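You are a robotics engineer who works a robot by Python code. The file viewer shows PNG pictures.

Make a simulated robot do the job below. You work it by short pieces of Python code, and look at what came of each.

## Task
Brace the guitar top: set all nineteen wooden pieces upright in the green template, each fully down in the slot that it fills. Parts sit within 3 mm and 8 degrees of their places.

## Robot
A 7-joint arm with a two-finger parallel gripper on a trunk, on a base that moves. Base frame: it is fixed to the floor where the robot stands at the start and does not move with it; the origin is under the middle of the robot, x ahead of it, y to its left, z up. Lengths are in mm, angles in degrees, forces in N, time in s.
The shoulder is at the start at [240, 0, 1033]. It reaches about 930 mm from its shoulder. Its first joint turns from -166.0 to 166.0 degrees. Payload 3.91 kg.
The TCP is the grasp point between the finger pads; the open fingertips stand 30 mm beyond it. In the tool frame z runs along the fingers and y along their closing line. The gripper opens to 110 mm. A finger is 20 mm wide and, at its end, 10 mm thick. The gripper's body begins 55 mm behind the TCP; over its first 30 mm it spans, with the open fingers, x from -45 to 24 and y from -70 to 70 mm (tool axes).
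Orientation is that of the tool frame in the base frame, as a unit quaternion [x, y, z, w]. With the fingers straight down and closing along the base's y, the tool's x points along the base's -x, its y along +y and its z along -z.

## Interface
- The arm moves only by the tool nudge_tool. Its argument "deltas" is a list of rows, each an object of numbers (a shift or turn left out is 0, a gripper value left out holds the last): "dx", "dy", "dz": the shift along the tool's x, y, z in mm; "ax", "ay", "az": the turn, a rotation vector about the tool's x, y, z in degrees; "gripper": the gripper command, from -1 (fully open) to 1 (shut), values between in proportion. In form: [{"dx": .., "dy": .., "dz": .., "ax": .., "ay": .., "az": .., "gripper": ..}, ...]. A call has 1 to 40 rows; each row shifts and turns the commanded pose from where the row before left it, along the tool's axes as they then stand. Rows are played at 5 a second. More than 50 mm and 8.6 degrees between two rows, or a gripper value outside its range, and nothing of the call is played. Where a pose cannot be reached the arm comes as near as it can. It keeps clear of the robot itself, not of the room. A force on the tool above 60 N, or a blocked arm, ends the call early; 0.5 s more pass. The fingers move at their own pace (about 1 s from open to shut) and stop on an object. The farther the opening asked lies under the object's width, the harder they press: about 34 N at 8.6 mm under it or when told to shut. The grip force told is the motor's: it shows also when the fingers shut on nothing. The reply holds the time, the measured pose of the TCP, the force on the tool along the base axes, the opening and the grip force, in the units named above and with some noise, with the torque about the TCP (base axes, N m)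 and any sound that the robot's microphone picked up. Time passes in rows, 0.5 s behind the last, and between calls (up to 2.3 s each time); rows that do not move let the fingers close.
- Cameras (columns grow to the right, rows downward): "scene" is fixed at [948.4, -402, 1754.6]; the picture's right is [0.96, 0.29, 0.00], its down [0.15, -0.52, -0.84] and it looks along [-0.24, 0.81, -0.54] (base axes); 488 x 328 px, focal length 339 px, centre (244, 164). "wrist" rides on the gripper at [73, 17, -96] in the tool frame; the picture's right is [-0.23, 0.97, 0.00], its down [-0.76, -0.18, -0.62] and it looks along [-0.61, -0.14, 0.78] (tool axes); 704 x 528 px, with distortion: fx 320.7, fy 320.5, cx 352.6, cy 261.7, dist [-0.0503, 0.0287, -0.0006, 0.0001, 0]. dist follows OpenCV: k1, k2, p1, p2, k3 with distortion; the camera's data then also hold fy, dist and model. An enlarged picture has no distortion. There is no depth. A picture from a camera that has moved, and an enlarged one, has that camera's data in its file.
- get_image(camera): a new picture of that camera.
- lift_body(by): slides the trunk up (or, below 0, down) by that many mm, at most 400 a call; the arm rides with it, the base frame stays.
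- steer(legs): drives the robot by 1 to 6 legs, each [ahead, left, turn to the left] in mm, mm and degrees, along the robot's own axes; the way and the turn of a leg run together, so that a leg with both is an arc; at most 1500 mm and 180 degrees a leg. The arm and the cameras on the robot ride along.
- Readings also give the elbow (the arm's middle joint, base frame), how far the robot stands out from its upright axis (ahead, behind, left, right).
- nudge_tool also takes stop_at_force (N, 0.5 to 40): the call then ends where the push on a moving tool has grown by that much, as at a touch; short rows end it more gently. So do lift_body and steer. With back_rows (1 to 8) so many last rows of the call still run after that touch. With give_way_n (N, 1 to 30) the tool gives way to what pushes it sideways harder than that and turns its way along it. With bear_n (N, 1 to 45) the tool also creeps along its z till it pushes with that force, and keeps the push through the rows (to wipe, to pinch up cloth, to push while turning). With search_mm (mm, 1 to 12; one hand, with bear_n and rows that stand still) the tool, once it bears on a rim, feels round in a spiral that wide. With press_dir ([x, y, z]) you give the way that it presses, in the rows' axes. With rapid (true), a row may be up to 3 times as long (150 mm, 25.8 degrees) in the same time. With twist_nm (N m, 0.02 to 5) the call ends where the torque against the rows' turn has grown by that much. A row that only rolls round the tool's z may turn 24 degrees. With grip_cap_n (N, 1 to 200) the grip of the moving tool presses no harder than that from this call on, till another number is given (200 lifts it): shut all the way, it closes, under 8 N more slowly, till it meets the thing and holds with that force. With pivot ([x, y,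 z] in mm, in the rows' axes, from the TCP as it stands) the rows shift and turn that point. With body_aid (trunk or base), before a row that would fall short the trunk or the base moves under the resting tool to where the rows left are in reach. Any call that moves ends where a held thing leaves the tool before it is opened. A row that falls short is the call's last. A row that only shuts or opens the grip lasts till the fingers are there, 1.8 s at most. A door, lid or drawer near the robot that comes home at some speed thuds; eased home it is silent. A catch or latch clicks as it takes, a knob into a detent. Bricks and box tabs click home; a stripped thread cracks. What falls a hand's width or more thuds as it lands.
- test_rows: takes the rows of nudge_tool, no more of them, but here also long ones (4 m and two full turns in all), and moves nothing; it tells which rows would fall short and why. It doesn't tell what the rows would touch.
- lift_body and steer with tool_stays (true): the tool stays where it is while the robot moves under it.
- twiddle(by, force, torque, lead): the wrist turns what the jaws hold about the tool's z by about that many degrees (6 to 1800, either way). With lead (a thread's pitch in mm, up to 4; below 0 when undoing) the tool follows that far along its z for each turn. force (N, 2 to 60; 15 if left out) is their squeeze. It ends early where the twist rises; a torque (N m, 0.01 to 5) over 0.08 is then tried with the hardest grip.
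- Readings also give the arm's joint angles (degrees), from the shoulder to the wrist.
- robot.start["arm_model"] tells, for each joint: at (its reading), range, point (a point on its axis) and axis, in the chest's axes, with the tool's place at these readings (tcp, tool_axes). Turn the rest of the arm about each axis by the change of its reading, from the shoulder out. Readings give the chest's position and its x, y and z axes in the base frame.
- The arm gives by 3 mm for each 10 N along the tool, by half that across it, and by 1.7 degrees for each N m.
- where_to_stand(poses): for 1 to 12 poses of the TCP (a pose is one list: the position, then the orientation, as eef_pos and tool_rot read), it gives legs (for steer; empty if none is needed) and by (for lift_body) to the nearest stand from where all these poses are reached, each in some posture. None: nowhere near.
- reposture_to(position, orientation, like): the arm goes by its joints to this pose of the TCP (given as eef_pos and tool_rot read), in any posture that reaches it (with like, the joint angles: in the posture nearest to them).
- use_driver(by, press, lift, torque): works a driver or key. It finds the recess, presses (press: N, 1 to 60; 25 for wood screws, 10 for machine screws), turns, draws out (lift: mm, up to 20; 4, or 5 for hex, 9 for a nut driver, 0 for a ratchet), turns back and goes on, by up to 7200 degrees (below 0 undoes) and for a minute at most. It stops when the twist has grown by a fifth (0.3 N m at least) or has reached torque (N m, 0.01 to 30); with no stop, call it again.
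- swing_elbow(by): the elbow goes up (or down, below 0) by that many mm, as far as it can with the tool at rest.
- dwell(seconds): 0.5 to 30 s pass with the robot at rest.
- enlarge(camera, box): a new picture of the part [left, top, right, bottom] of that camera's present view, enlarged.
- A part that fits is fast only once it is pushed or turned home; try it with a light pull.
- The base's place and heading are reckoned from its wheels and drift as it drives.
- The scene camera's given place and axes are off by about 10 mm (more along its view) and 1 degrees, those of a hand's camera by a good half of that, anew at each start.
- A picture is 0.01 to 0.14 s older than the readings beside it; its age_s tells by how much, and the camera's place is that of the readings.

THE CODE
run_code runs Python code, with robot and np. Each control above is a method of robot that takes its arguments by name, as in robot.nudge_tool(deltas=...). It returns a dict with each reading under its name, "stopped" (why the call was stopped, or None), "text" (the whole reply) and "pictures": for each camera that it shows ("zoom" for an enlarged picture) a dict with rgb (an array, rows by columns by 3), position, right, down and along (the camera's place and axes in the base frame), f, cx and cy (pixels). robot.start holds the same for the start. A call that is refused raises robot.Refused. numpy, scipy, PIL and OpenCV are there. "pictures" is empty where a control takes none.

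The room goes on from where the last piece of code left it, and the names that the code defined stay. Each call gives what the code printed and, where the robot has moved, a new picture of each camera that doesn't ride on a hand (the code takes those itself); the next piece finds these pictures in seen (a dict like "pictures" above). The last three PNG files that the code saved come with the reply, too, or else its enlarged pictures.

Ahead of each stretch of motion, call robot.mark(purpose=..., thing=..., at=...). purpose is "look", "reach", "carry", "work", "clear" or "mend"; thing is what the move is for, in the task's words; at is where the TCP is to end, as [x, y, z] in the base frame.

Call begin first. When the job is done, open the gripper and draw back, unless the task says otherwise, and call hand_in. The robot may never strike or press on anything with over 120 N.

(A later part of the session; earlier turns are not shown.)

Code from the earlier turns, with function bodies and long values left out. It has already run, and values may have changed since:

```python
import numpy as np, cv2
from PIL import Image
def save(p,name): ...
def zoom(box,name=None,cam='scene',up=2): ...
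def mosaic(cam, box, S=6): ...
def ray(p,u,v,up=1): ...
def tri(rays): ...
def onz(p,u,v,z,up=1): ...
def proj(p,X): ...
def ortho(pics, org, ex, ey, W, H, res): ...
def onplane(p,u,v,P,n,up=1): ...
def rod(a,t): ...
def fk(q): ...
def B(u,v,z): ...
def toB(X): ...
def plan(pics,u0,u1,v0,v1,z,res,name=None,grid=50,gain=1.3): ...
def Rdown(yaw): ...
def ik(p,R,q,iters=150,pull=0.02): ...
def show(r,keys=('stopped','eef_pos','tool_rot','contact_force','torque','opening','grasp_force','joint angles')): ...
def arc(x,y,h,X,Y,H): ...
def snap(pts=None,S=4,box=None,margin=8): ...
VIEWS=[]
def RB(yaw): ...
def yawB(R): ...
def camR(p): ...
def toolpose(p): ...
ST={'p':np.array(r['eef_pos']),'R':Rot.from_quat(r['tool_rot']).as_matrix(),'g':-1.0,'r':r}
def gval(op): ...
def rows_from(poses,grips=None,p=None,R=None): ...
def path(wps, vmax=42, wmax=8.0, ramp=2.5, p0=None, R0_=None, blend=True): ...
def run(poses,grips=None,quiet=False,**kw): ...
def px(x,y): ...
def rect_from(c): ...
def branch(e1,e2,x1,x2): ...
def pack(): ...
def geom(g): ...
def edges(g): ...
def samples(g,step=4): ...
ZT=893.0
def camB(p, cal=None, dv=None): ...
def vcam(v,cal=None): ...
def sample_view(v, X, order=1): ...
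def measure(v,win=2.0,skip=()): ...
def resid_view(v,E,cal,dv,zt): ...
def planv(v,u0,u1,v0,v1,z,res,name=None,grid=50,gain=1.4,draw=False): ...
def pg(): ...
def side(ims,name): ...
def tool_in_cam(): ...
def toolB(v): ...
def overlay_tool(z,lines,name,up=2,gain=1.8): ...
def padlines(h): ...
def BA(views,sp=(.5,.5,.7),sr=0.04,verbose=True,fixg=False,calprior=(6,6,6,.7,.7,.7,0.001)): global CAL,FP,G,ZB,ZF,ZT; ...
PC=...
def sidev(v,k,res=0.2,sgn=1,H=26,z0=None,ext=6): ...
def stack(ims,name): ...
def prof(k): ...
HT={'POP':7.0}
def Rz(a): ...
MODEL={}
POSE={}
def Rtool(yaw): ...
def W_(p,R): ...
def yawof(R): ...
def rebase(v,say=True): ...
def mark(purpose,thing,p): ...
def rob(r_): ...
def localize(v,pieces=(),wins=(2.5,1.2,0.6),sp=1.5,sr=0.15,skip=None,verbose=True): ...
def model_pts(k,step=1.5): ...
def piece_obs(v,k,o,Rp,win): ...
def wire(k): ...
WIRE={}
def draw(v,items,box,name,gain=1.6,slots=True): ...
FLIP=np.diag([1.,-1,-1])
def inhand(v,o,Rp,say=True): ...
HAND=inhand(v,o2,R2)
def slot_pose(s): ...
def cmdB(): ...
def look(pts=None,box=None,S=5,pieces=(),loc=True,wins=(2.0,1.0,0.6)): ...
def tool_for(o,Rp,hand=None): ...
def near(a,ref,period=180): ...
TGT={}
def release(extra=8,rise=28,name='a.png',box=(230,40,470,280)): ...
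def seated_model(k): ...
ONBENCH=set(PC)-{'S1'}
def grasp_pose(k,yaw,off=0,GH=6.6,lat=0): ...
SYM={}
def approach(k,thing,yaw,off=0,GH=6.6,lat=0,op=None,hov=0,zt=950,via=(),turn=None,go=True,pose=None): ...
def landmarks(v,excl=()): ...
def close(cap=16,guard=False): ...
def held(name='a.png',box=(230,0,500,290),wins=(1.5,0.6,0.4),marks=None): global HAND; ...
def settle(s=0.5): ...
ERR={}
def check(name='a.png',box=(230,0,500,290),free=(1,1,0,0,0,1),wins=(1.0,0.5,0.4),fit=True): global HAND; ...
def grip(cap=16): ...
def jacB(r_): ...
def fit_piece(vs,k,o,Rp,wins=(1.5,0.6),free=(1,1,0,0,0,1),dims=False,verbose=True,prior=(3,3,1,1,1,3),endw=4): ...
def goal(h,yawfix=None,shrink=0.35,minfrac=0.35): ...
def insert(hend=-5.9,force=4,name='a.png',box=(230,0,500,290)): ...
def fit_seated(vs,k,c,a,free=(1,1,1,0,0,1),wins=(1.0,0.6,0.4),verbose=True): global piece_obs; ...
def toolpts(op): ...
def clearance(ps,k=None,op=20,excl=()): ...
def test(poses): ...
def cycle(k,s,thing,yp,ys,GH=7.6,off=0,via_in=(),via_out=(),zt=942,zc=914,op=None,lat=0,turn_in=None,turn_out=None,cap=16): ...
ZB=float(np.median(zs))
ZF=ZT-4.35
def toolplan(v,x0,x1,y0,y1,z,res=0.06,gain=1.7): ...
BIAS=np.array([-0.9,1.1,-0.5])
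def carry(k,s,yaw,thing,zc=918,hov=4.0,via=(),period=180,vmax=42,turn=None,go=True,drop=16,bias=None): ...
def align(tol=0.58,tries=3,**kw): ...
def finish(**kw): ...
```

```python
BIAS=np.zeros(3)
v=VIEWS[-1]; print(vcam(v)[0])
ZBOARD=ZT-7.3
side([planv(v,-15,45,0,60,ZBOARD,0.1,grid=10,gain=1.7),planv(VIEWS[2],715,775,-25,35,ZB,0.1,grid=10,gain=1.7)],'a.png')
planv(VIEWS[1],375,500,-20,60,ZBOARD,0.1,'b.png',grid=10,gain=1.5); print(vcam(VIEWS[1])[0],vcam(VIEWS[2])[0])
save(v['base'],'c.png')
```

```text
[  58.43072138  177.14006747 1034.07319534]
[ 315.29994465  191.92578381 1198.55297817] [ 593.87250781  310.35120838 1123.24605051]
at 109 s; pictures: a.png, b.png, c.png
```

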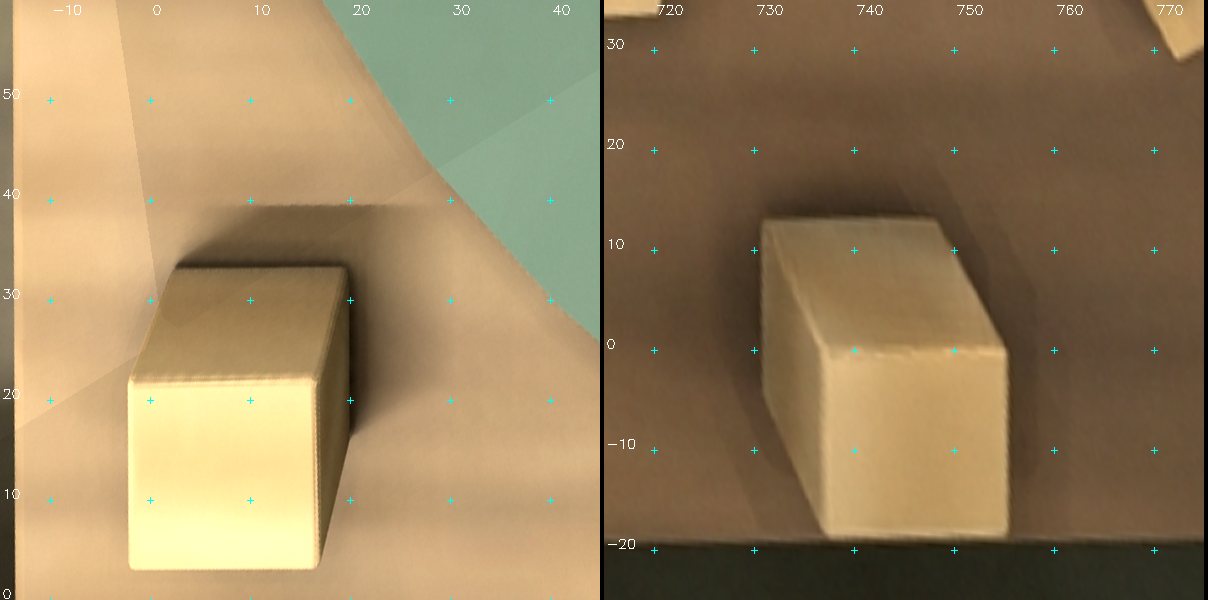

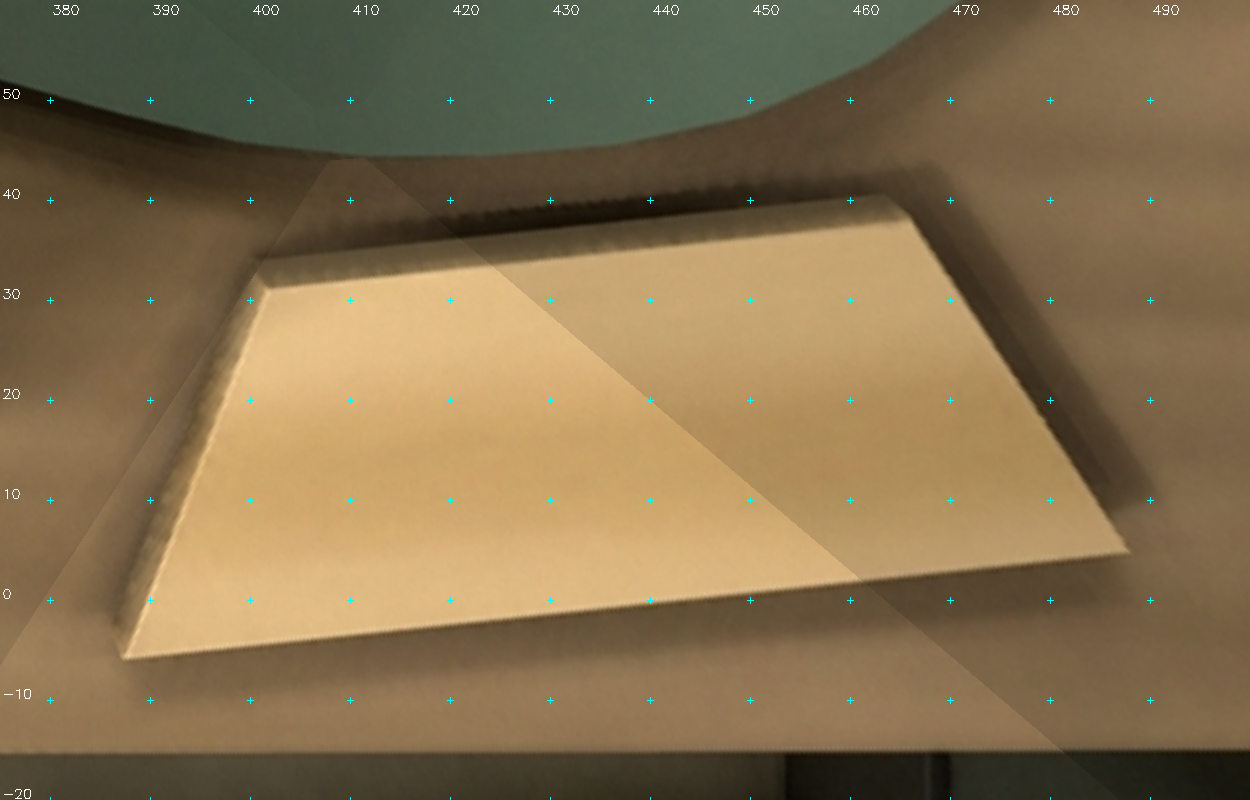

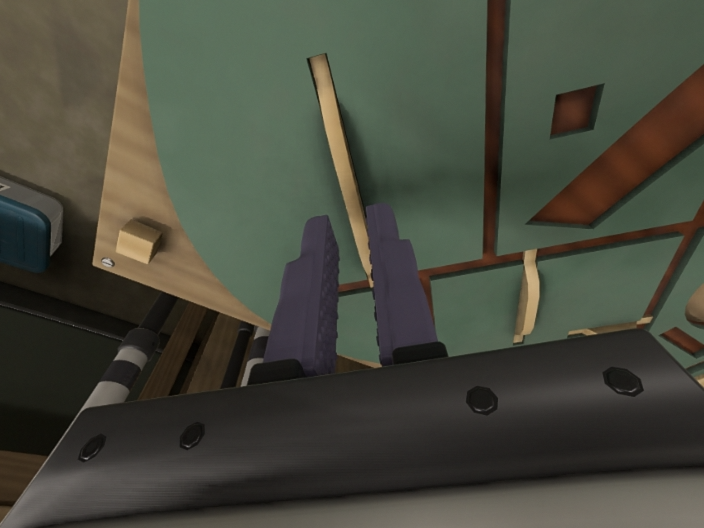

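```python
for k in('C1','C2'): PC[k]=[0,0,0,17.85,17.85]; HT[k]=11.3; SYM[k]=90
POSE['C2']=fit_piece(VIEWS[-1],'C2',[11.2,24.5,ZBOARD],Rz(0),wins=(1.0,0.5),free=(1,1,1,0,0,1),endw=1)
POSE['C1']=fit_piece(VIEWS[1:3],'C1',[739.6,4.3,ZB],Rz(0),wins=(1.0,0.5),endw=1)
ONBENCH|={'C1','C2'}
_gp=grasp_pose
r=approach('C2','cleat',180,GH=5.4,op=29,zt=940)
r=grip(16)
v=look(); rebase(v); ONBENCH.discard('C2')
pt,Rt=toolB(v); o,Rp=POSE['C2']; print(Rt.T@(o-pt))
side([toolplan(v,-20,25,-16,16,z,res=0.05) for z in ((pt-o)[2],(pt-o)[2]-11.3)],'a.png')
```

```text
C2 o [ 10.42  22.67 876.46] yaw 0.59 inl [(20, 22, 0.02), (11, 11, -0.03), (12, 19, -0.04), (10, 10, -0.01)] 
  C1 o [739.62   4.21 860.25] yaw 0.79 inl [(21, 21, -0.04), (12, 12, -0.04), (6, 6, -0.13), (20, 20, -0.03)] 
  clearance {'TB': 149.2, 'NB': 323.7, 'wall': 669.8, 'cab': 573.0}
n=9 t=110.9 stop=None B=[ 10.2  22.9 908.8] yaw=-179.1 err=[-0.2  0.2 -3.1] rerr=[ 0.38 -0.16  0.27] F=[0.3, 0.7, 0.6] op=29.1 gf=0.1 q=[-39.8, 104.2, -88.2, 108.7, -76.2, 87.5, 12.3] elb=[ 367.   72. 1125.] chestz=1033.0
n=1 t=112.7 stop=None B=[  9.9  23.1 908.7] yaw=-179.1 err=[-0.5  0.4 -3.2] rerr=[ 0.38 -0.16  0.27] F=[-0.1, 0.8, 1.0] op=17.0 gf=17.1 q=[-39.8, 104.2, -88.2, 108.6, -76.2, 87.5, 12.3] elb=[ 367.   72. 1125.] chestz=1033.0
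  loc dv [ 1.9  -2.24  0.36 -0.03 -0.06 -0.12] sd [1.18 0.92 0.85 0.14 0.14 0.14] inl [(2, 4)] mad 0.31
  tool [  9.87  21.49 910.82] yaw -179.34 vs cmd [-0.55 -1.17 -1.04] [ 0.2  -0.33  0.07] dv [ 1.9  -2.24  0.36 -0.03 -0.06 -0.12]
[-0.36310175  1.04417359 34.36576694]
at 113 s; pictures: scene, a.png
```

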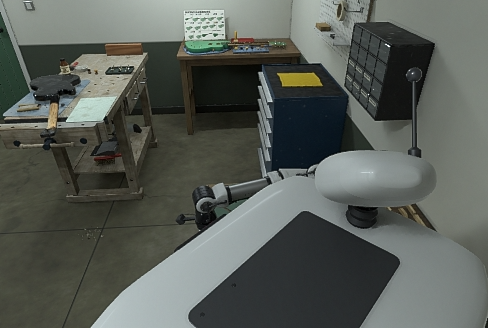

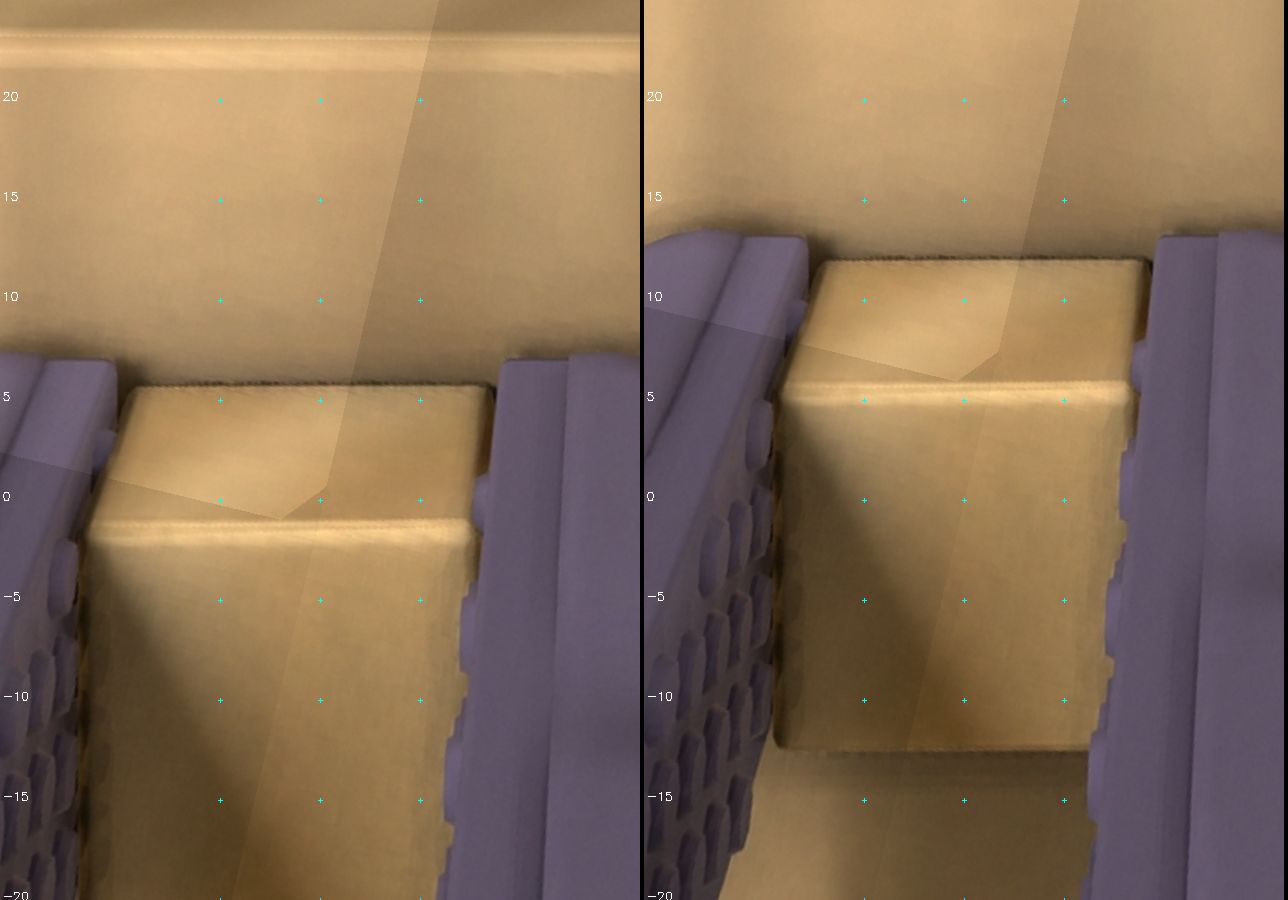

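```python
ZBOARD=878.2
p,R=cmdB(); p=np.array([p[0],p[1]+1.0,909.2]); ST['p'],ST['R']=W_(p,R)
mark('mend','cleat',p+[0,0,4.8])
r=run([W_(p,R),W_(p+[0,0,3],R),W_(p+[0,0,4.8],R),W_(p+[0,0,4.8],R)],grips=[gval(24),None,None,None])
r=grip(16)
v=look(loc=False); pt,Rt=toolB(v); print(pt)
side([toolplan(v,-20,25,-16,16,z,res=0.05) for z in (35.5,35.5-11.3)],'a.png')
```

```text
n=4 t=114.2 stop=None B=[  9.2  22.9 915.6] yaw=-179.1 err=[-0.6  0.4  1.6] rerr=[0.07 0.07 0.2 ] F=[0.9, 0.8, 0.6] op=24.3 gf=0.1 q=[-39.6, 104.5, -87.7, 108.5, -75.7, 87.9, 12.0] elb=[ 367.   70. 1124.] chestz=1033.0
n=1 t=115.4 stop=None B=[  9.2  22.8 915.6] yaw=-179.1 err=[-0.7  0.3  1.6] rerr=[0.07 0.07 0.2 ] F=[-0.1, -0.6, -0.4] op=17.3 gf=17.2 q=[-39.6, 104.5, -87.7, 108.5, -75.7, 87.9, 12.0] elb=[ 367.   70. 1124.] chestz=1033.0
[  9.86721464  22.49491745 914.        ]
at 115 s; pictures: scene, a.png
```

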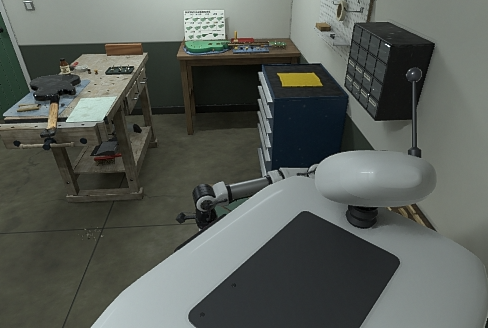

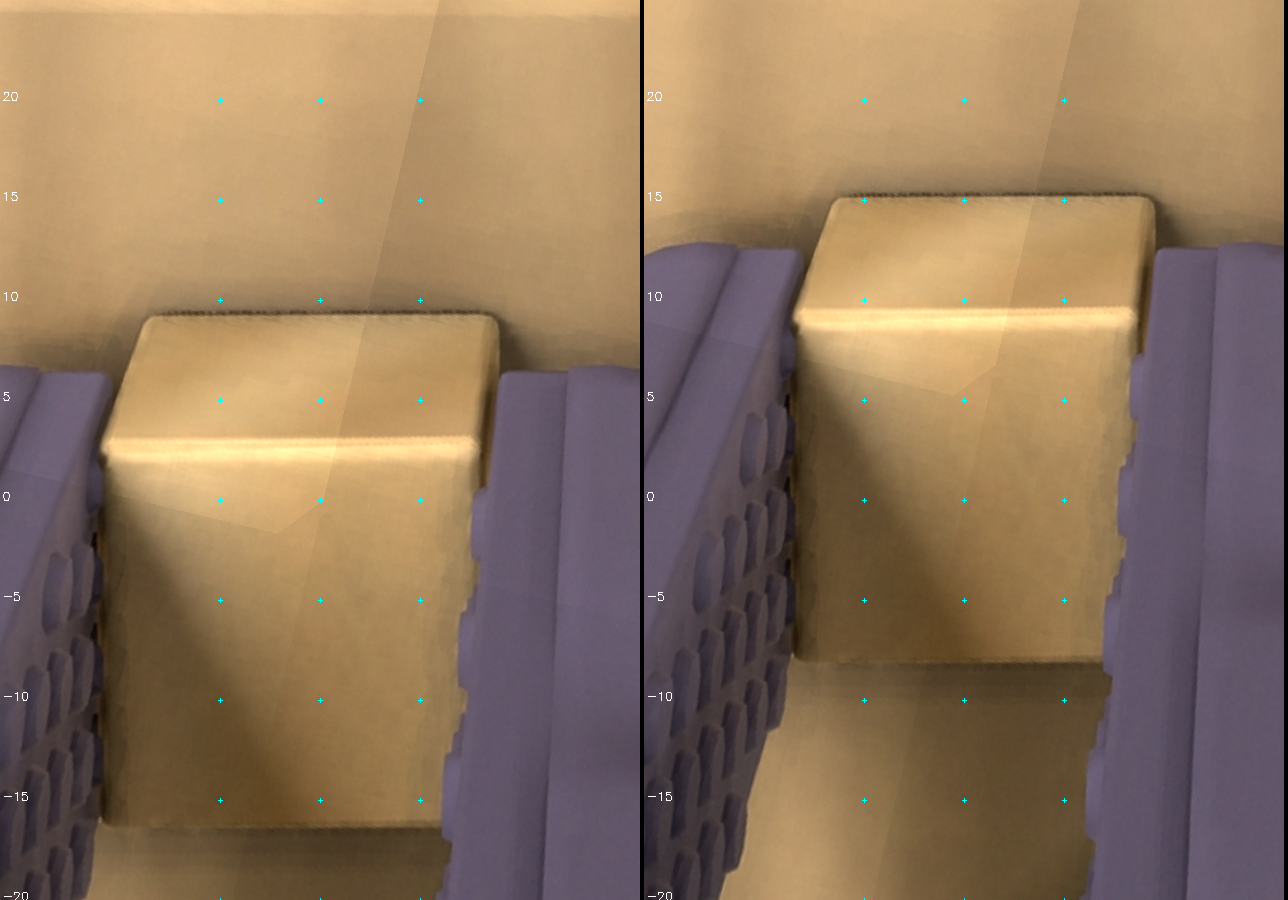

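```python
HAND=(np.array([-0.25,-0.1,36.6]),FLIP.copy())
pt,Rt=toolB(v); o,Rp=fit_piece(v,'C2',pt+Rt@HAND[0],Rt@HAND[1],wins=(0.8,0.5),free=(1,0,1,0,0,0),endw=1); HAND=inhand(v,o,Rp)
r=carry('C2','cleatA',135,'cleat',zc=912,period=90)
v=check(free=(1,0,1,0,0,0),box=(270,140,430,280))
```

```text
C2 o [ 11.03  22.47 876.03] yaw -179.19 inl [(3, 7, -0.23), (2, 2, 0.07), (17, 20, 0.01), (6, 6, 0.04)] 
  in hand [-0.96 -0.1  37.98] [0. 0. 0.]
  clearance {'TB': 216.4, 'NB': 291.8, 'wall': 704.8, 'cab': 569.2}
n=16 t=118.7 stop=None B=[ 64.7 201.1 928.7] yaw=135.4 err=[0.6 0.3 1.2] rerr=[-0.58  0.01  0.24] F=[0.9, -0.4, -0.4] op=17.2 gf=16.3 q=[-34.3, 104.8, -91.7, 84.7, -74.7, 89.7, 28.0] elb=[ 401.   65. 1124.] chestz=1033.3
  loc dv [-0.13 -0.61  0.08  0.02 -0.03  0.06] sd [0.03 0.06 0.04 0.02 0.01 0.01] inl [(241, 247)] mad 0.017
  C2 o [ 65.37 201.01 890.51] yaw 135.45 inl [(7, 7, -0.11), (2, 2, -0.03), (17, 20, -0.0), (9, 9, 0.17)] 
  in hand [-1.03 -0.1  38.26] [-0.  0. -0.]
  tool [ 64.84 202.06 928.77] yaw 135.45 vs cmd [0.71 1.18 1.26] [-0.38  0.2   0.29] dv [-0.13 -0.61  0.08  0.02 -0.03  0.06]
  off along, across, up [ 0.17 -1.08  4.99] rot [0.41 0.13 0.29] across at ends [-1.03 -1.12] WORST 1.12
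at 119 s; pictures: scene, a.png
```

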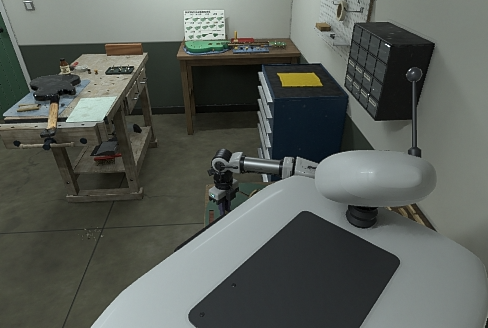

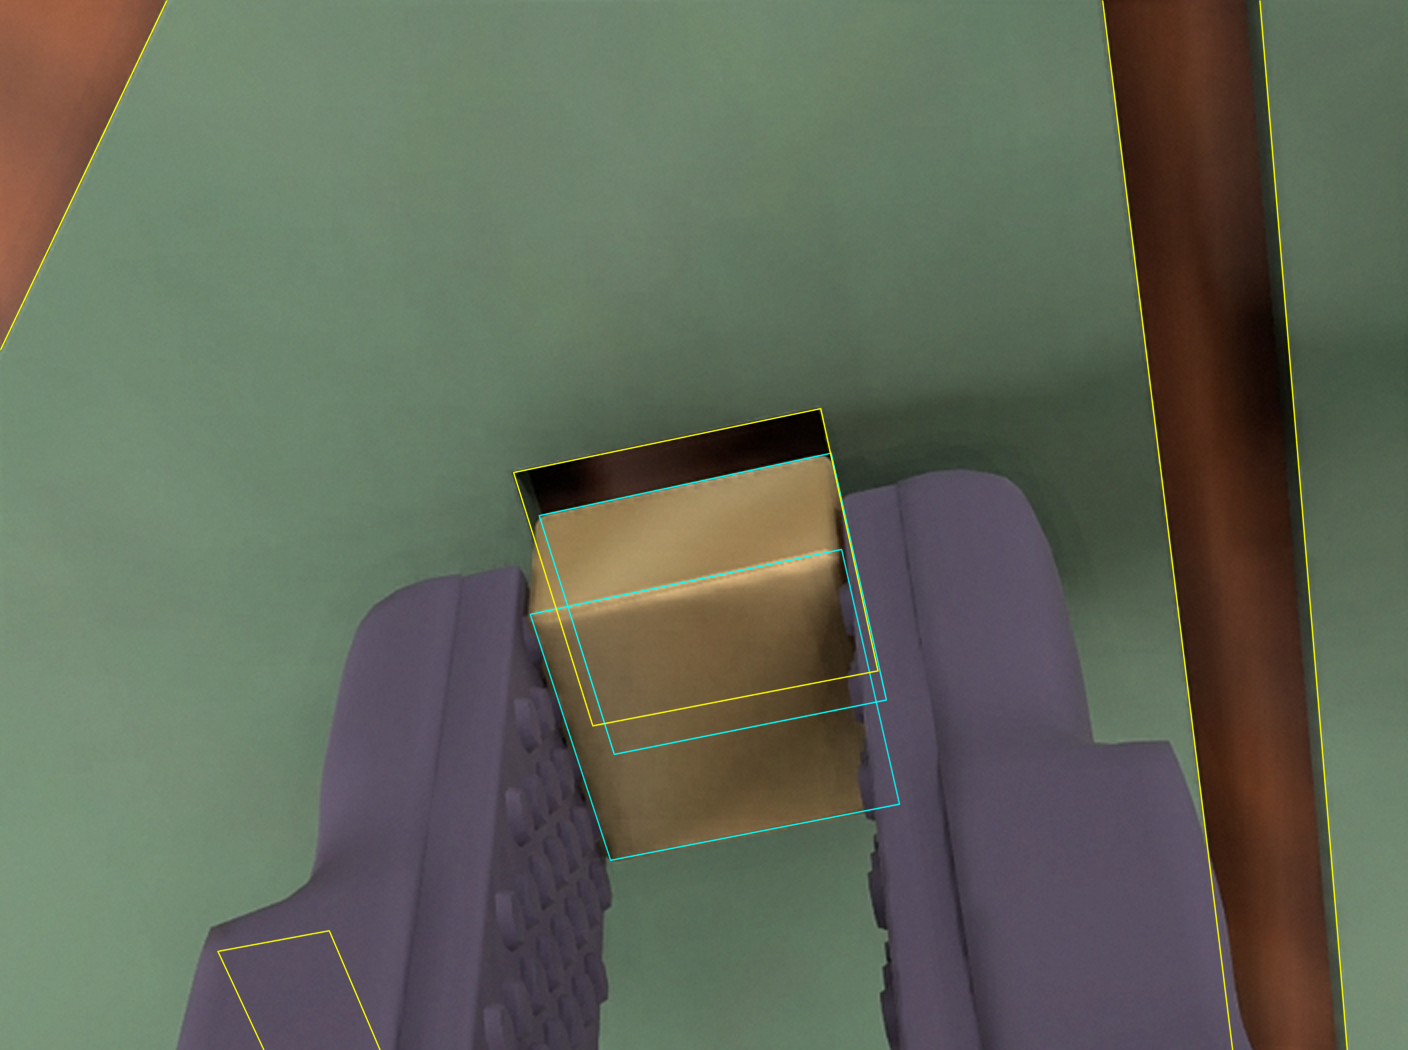

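```python
HAND=(np.array([-0.15,-0.1,36.6]),FLIP.copy())
v=check(fit=False,name=None)
if align(name='a.png',fit=False,tol=0.45,box=(270,140,430,280)):
    v=insert(name='b.png',box=(270,140,430,280))
```

```text
loc dv [-0.12 -0.62  0.08  0.03 -0.03  0.06] sd [0.03 0.06 0.04 0.02 0.01 0.01] inl [(242, 248)] mad 0.016
  tool [ 64.84 202.06 928.77] yaw 135.45 vs cmd [ 0. -0.  0.] [0. 0. 0.] dv [-0.12 -0.62  0.08  0.03 -0.03  0.06]
  off along, across, up [ 1.05 -1.08  6.65] rot [0.41 0.13 0.29] across at ends [-1.04 -1.13] WORST 1.13
  loc dv [ 0.03 -0.85 -0.26  0.03 -0.06  0.08] sd [0.03 0.06 0.04 0.02 0.01 0.01] inl [(233, 240)] mad 0.018
  tool [ 64.7  200.99 925.32] yaw 135.45 vs cmd [-0.13  0.09 -0.12] [ 0.01 -0.01  0.  ] dv [ 0.03 -0.85 -0.26  0.03 -0.06  0.08]
  off along, across, up [ 0.4  -0.23  3.2 ] rot [0.4  0.13 0.3 ] across at ends [-0.19 -0.28] WORST 0.45
n=7 t=121.3 stop=None B=[ 64.4 199.7 916.7] yaw=135.4 err=[-0.4 -1.2  0.5] rerr=[-0.08 -0.17 -0.05] F=[0.5, -0.7, 2.3] op=17.2 gf=16.2 q=[-34.3, 104.1, -92.4, 85.4, -75.3, 88.9, 28.5] elb=[ 402.   66. 1122.] chestz=1033.4
  loc dv [ 0.49 -0.52 -0.1  -0.    0.02 -0.12] sd [0.03 0.06 0.05 0.02 0.01 0.01] inl [(209, 212)] mad 0.017
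  tool [ 64.42 200.36 917.67] yaw 135.45 vs cmd [-0.31 -0.48  1.45] [-0.01 -0.1  -0.01] dv [ 0.49 -0.52 -0.1  -0.    0.02 -0.12]
  off along, across, up [ 0.1   0.37 -4.45] rot [0.33 0.21 0.29] across at ends [0.41 0.32] WORST 0.41
at 121 s; pictures: scene, a.png, b.png
```

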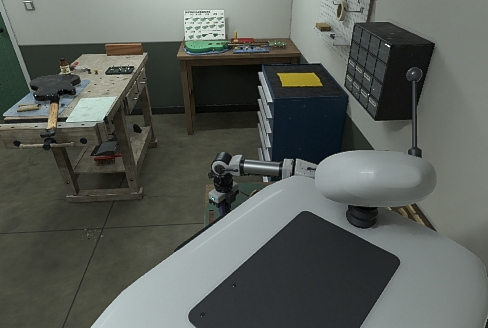

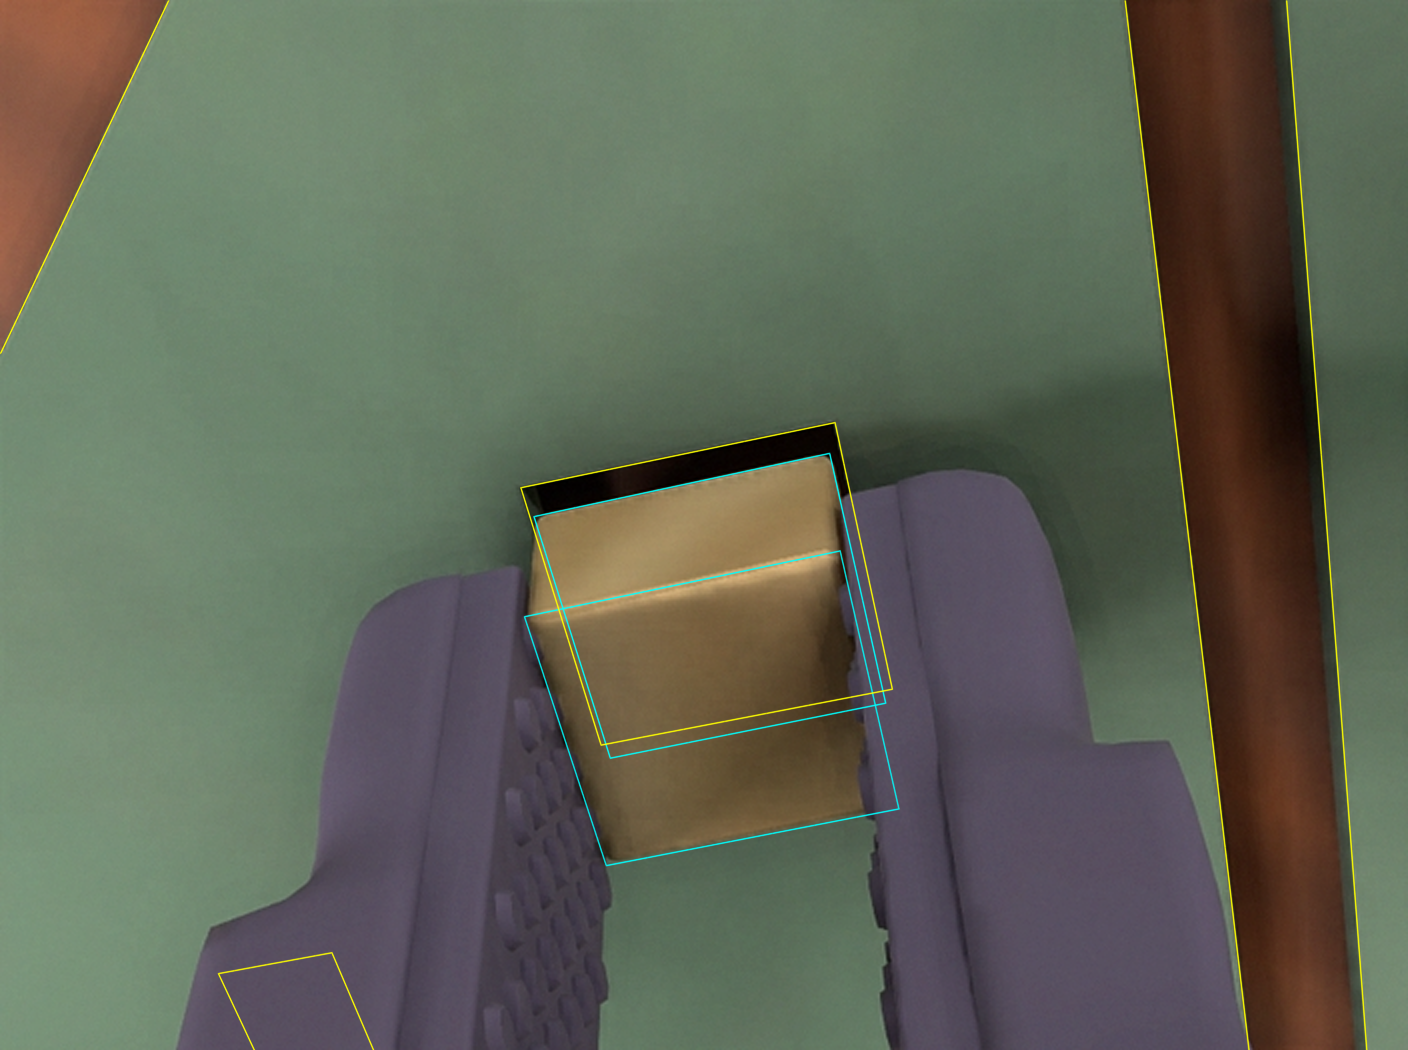

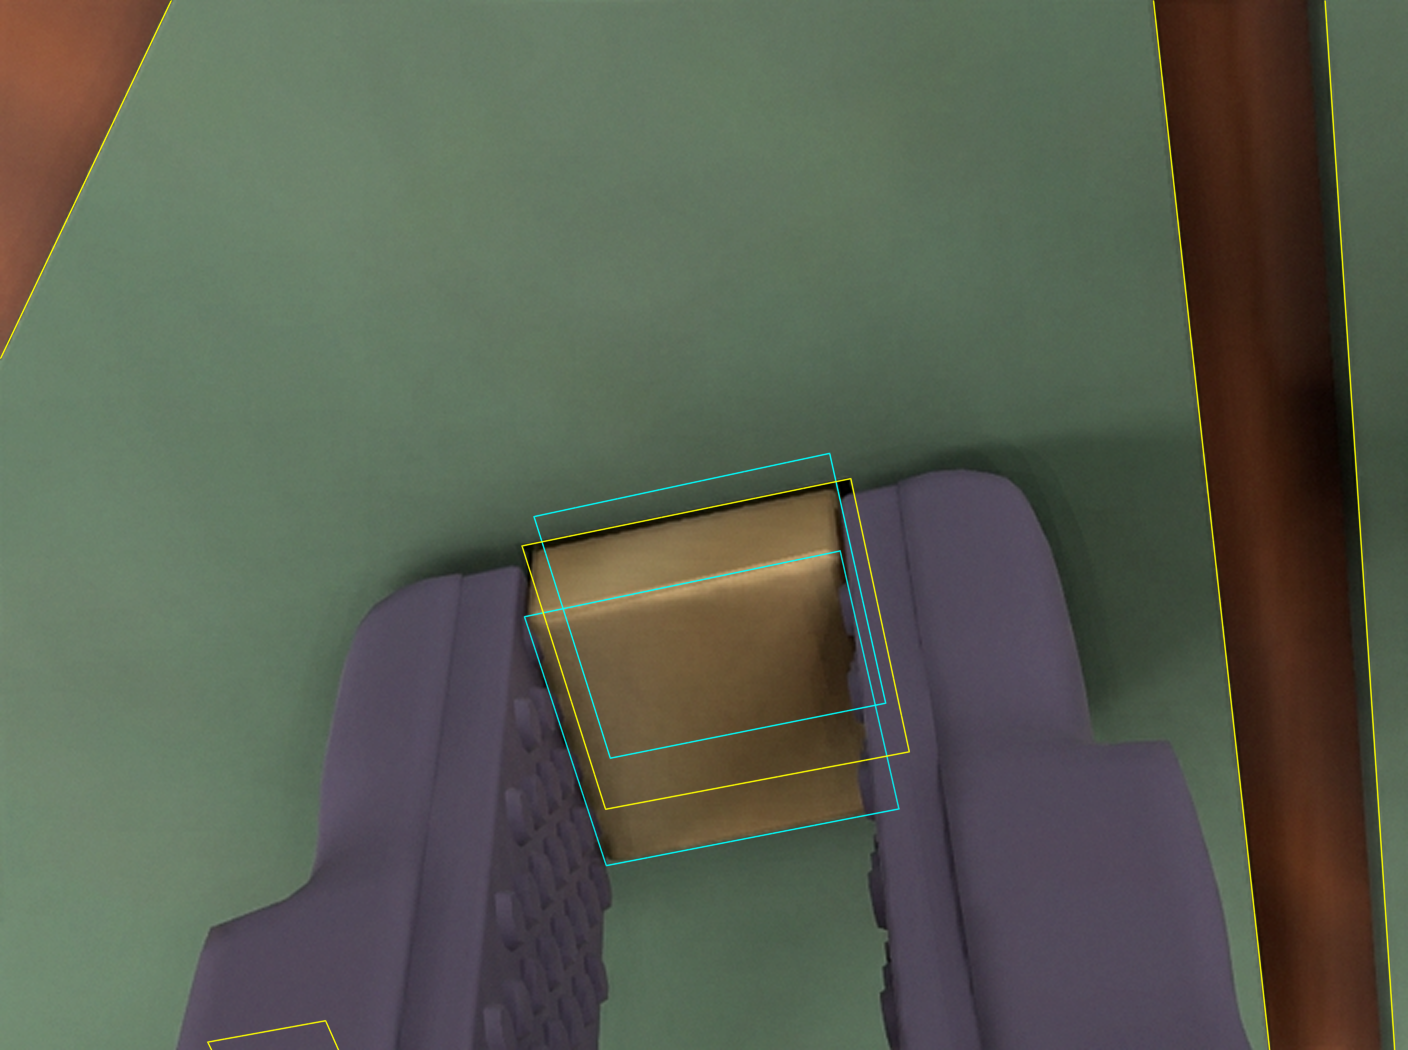

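```python
v=release(name='c.png',box=(230,60,500,300))
def polymodel(k,V,H):
    V=np.array(V,float); P=[];N=[];T=[];K=[]
    for i in range(4):
        a,b_=V[i],V[(i+1)%4]; L=np.linalg.norm(b_-a); e=(b_-a)/L; n=np.array([e[1],-e[0]])
        kk=(0 if n[1]>0 else 1) if abs(n[1])>0.8 else (2 if n[0]>0 else 3)
        for t in np.arange(1.5,L-1.4,1.5): P.append((*(a+e*t),H));N.append((*n,0));T.append((*e,0));K.append(kk)
    MODEL[k]=(np.array(P),np.array(N),np.array(T),np.array(K)); Vc=np.r_[V,V[:1]]
    WIRE[k]=[np.c_[Vc,np.zeros(5)],np.c_[Vc,np.full(5,H)]]
HT['BP']=6.0; PC['BP']=[0,0,0,99.76,34.88]; SYM['BP']=360
polymodel('BP',[(-31.95,-17.44),(31.95,-17.44),(49.88,17.44),(-49.88,17.44)],6.0)
for H in (5.5,6.0,6.5):
    polymodel('BP',[(-31.95,-17.44),(31.95,-17.44),(49.88,17.44),(-49.88,17.44)],H)
    POSE['BP']=fit_piece([VIEWS[0],VIEWS[1],VIEWS[2],VIEWS[10]],'BP',[433.55,20.25,ZBOARD],Rz(186.2),wins=(1.0,0.6,0.4),free=(1,1,1,0,0,1),endw=1)
polymodel('BP',[(-31.95,-17.44),(31.95,-17.44),(49.88,17.44),(-49.88,17.44)],6.0)
POSE['BP']=fit_piece([VIEWS[0],VIEWS[1],VIEWS[2]],'BP',[433.55,20.25,ZBOARD],Rz(186.2),wins=(1.0,0.6,0.4),free=(1,1,1,0,0,1),endw=1)
def gapview(v,off,op,name):
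    u0,v1,res=410,75,0.08; im=planv(v,u0,510,-20,v1,ZT,res,grid=10); o,Rp=POSE['BP']
    def pl(X,col): cv2.polylines(im,[np.round(np.c_[(X[:,0]-u0)/res,(v1-X[:,1])/res]).astype(np.int32)],True,col,1,cv2.LINE_AA)
    pl(o+WIRE['BP'][0]@Rp.T,(0,255,255))
    for s in(1,-1): pl(o+np.array([(off-10,s*op/2,0),(off+10,s*op/2,0),(off+10,s*(op/2+10.3),0),(off-10,s*(op/2+10.3),0)])@Rp.T,(255,0,255))
    Image.fromarray(im).save(name)
gapview(VIEWS[1],-29,39.5,'a.png')
```

```text
n=5 t=123.1 stop=None B=[ 63.8 198.9 943.2] yaw=135.3 err=[-1.  -1.9 -1. ] rerr=[ 0.66  0.02 -0.17] F=[0.4, 0.1, -0.3] op=26.1 gf=0.1 q=[-34.3, 106.2, -90.8, 84.7, -74.0, 90.7, 28.2] elb=[ 402.   64. 1134.] chestz=1033.3
  loc dv [ 0.07 -1.38  0.11 -0.05  0.04 -0.04] sd [0.03 0.05 0.04 0.01 0.01 0.01] inl [(302, 306)] mad 0.014
  tool [ 64.51 199.87 944.12] yaw 135.45 vs cmd [-0.22 -0.97 -0.1 ] [ 0.51 -0.12 -0.  ] dv [ 0.07 -1.38  0.11 -0.05  0.04 -0.04]
  C2 o [ 64.98 198.88 878.77] yaw 135.91 inl [(11, 11, 0.0), (0, 0, None), (8, 10, -0.02), (10, 10, -0.0)] 
  seated C2 : along, across, above floor [-1.06  0.71 -2.4 ] rot [0.   0.   0.75]
  BP o [433.71  19.87 877.91] yaw -173.85 inl [(203, 203, -0.07), (201, 201, -0.05), (53, 53, -0.08), (69, 71, -0.06)] 
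  BP o [433.68  19.86 877.42] yaw -173.84 inl [(200, 200, -0.07), (123, 138, -0.11), (40, 40, -0.1), (74, 77, -0.04)] 
  BP o [433.44  19.92 877.98] yaw -173.86 inl [(53, 53, -0.03), (104, 104, -0.05), (29, 32, 0.1), (50, 50, 0.04)] 
  BP o [433.74  19.87 877.4 ] yaw -173.88 inl [(163, 163, -0.04), (83, 100, -0.09), (36, 36, -0.07), (49, 50, -0.04)]
at 123 s; pictures: scene, c.png, a.png
```

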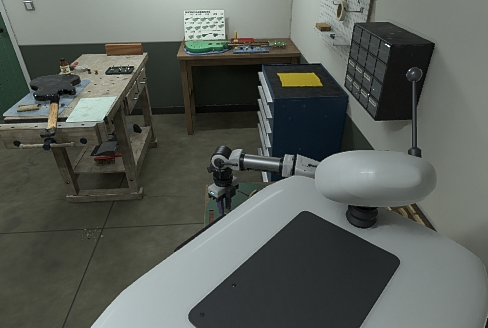

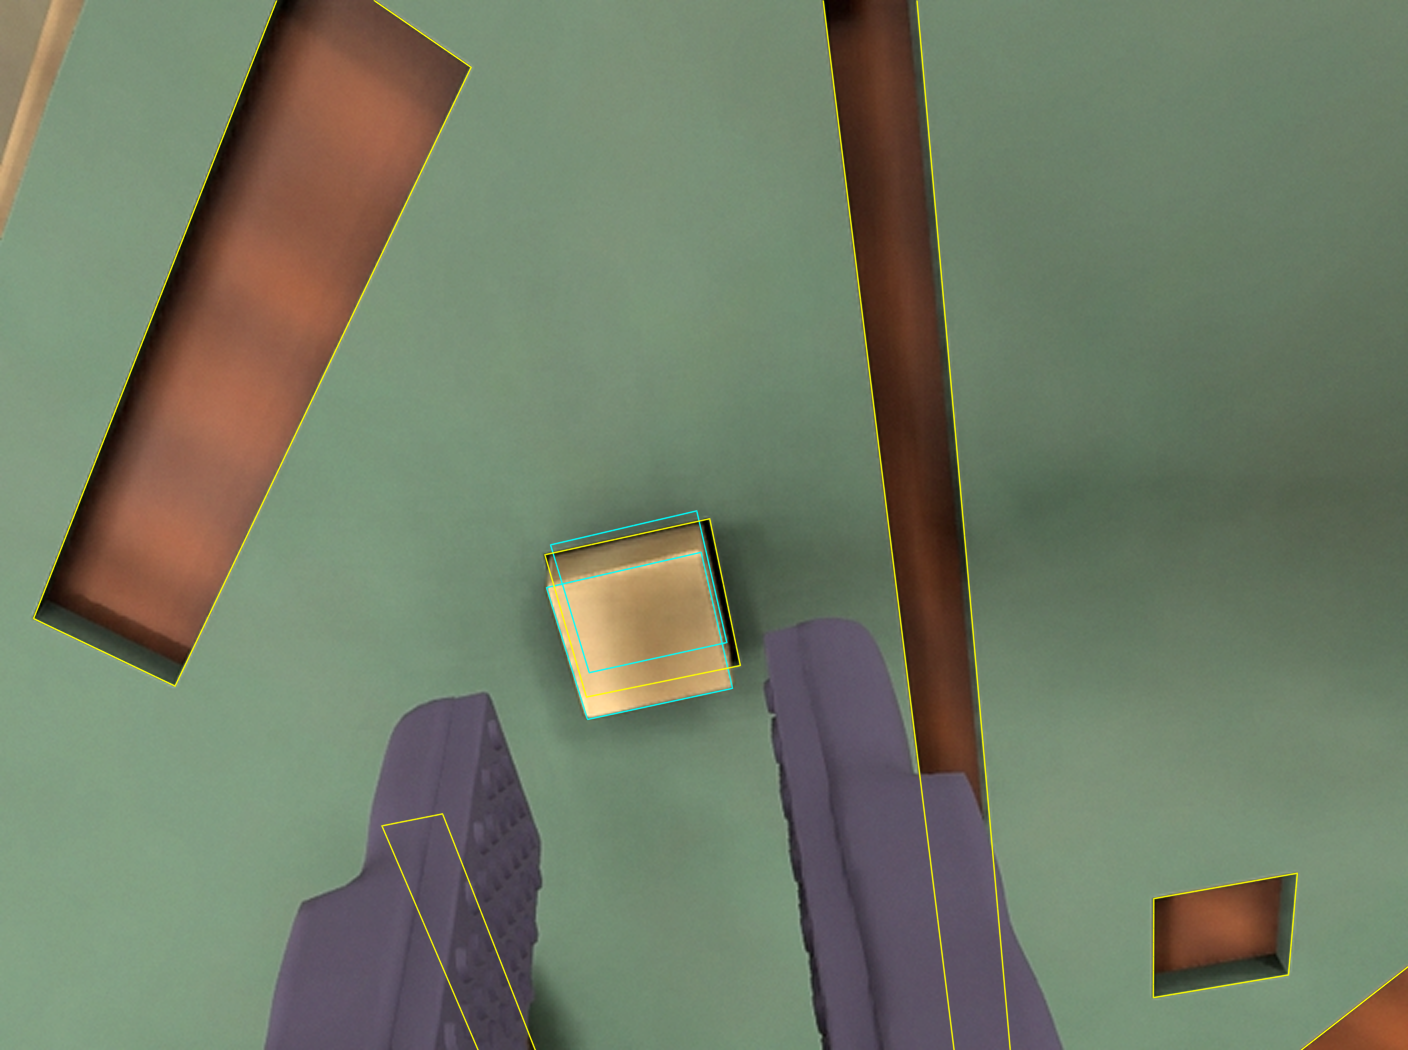

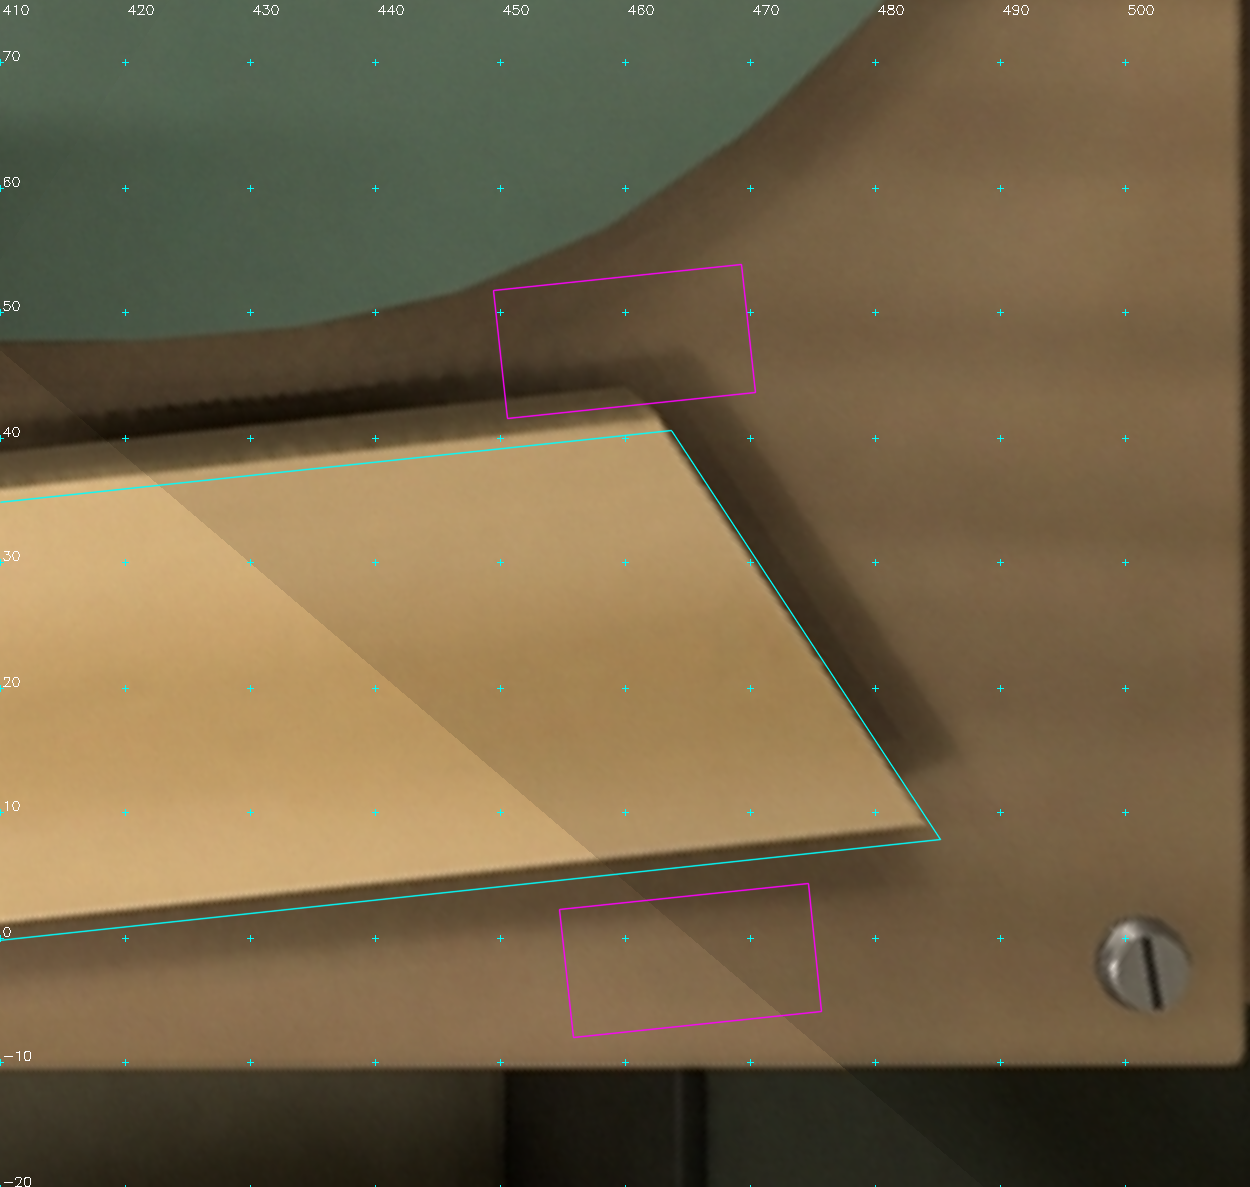

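```python
ZBOARD=877.9; HT['BP']=5.5
polymodel('BP',[(-31.95,-17.44),(31.95,-17.44),(49.88,17.44),(-49.88,17.44)],5.5)
POSE['BP']=fit_piece([VIEWS[0],VIEWS[1],VIEWS[2],VIEWS[10]],'BP',[433.7,19.87,ZBOARD],Rz(186.15),wins=(0.6,0.4),endw=1)
ONBENCH.add('BP')
r=approach('BP','bridge plate',186,off=-31,GH=2.4,op=39,hov=10,via=[(370,95)],zt=950); settle()
v=look(pieces=list(ONBENCH)); rebase(v); save(v['base'],'b.png')
print(grasp_pose('BP',186,-31,2.4)[0]); fit_piece(v,'BP',*POSE['BP'],wins=(0.8,0.4),free=(1,1,1,0,0,1),endw=1)
```

```text
BP o [433.71  19.86 877.9 ] yaw -173.85 inl [(202, 202, -0.06), (192, 192, -0.06), (53, 53, -0.08), (69, 70, -0.06)] 
  clearance {'TB': 26.8, 'NB': 203.5, 'wall': 321.4, 'cab': 347.3}
n=14 t=126.3 stop=None B=[464.3  22.1 919.8] yaw=-173.9 err=[-0.2 -1.1 -0.5] rerr=[-0.36  0.03 -0.03] F=[0.6, -0.3, 0.5] op=39.2 gf=0.0 q=[41.2, 95.5, -75.0, 136.5, -74.9, 96.3, -44.6] elb=[ 724. -226. 1077.] chestz=1032.8
  loc dv [-0.35  0.35  0.29  0.05 -0.    0.07] sd [0.13 0.12 0.09 0.04 0.05 0.02] inl [(53, 53), (156, 156)] mad 0.024
  tool [464.02  23.45 921.24] yaw -173.90 vs cmd [-0.52  0.28  0.94] [-0.36  0.17 -0.05] dv [-0.35  0.35  0.29  0.05 -0.    0.07]
[464.53595577  23.17518039 910.3       ]
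  BP o [433.78  19.86 877.87] yaw -173.94 inl [(65, 65, 0.01), (41, 41, 0.03), (25, 25, -0.01), (25, 25, -0.02)]
at 127 s; pictures: scene, b.png
```

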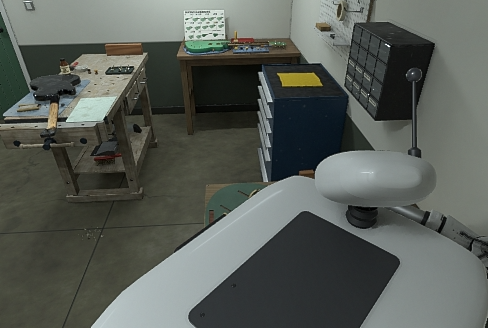

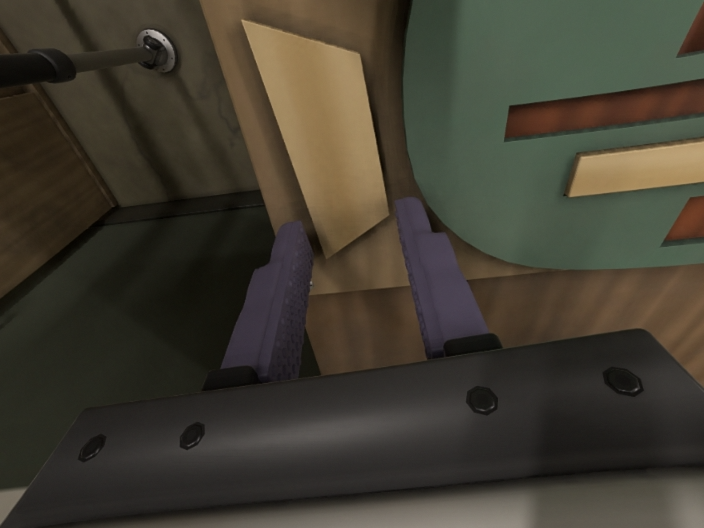

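```python
p,R=cmdB(); pg_=grasp_pose('BP',186,-31,2.4)[0]; tgt=np.r_[p[0]+0.2,p[1]-0.15,pg_[2]]
r=run([W_(p+(tgt-p)*f,R) for f in (0.3,0.6,0.85,1,1)],stop_at_force=4)
v=look(pieces=['BP']); rebase(v); print(toolB(v)[0][2]-ZBOARD)
```

```text
n=5 t=128.0 stop=None B=[464.1  21.9 910.2] yaw=-173.9 err=[-0.1 -1.4 -0.1] rerr=[0.03 0.   0.03] F=[0.1, 0.0, 0.1] op=39.2 gf=0.0 q=[41.4, 94.8, -76.5, 137.1, -76.5, 95.6, -44.4] elb=[ 723. -225. 1072.] chestz=1032.8
  loc dv [ 0.4  -0.58  0.61  0.1   0.02 -0.04] sd [0.16 0.11 0.12 0.04 0.08 0.02] inl [(34, 34), (156, 156)] mad 0.024
  tool [464.04  22.72 910.93] yaw -173.91 vs cmd [-0.18 -0.59  0.63] [-0.    0.1  -0.01] dv [ 0.4  -0.58  0.61  0.1   0.02 -0.04]
33.02767955570107
at 128 s; pictures: scene, 2073_zoom.png, 2074_zoom.png, 2075_zoom.png
```

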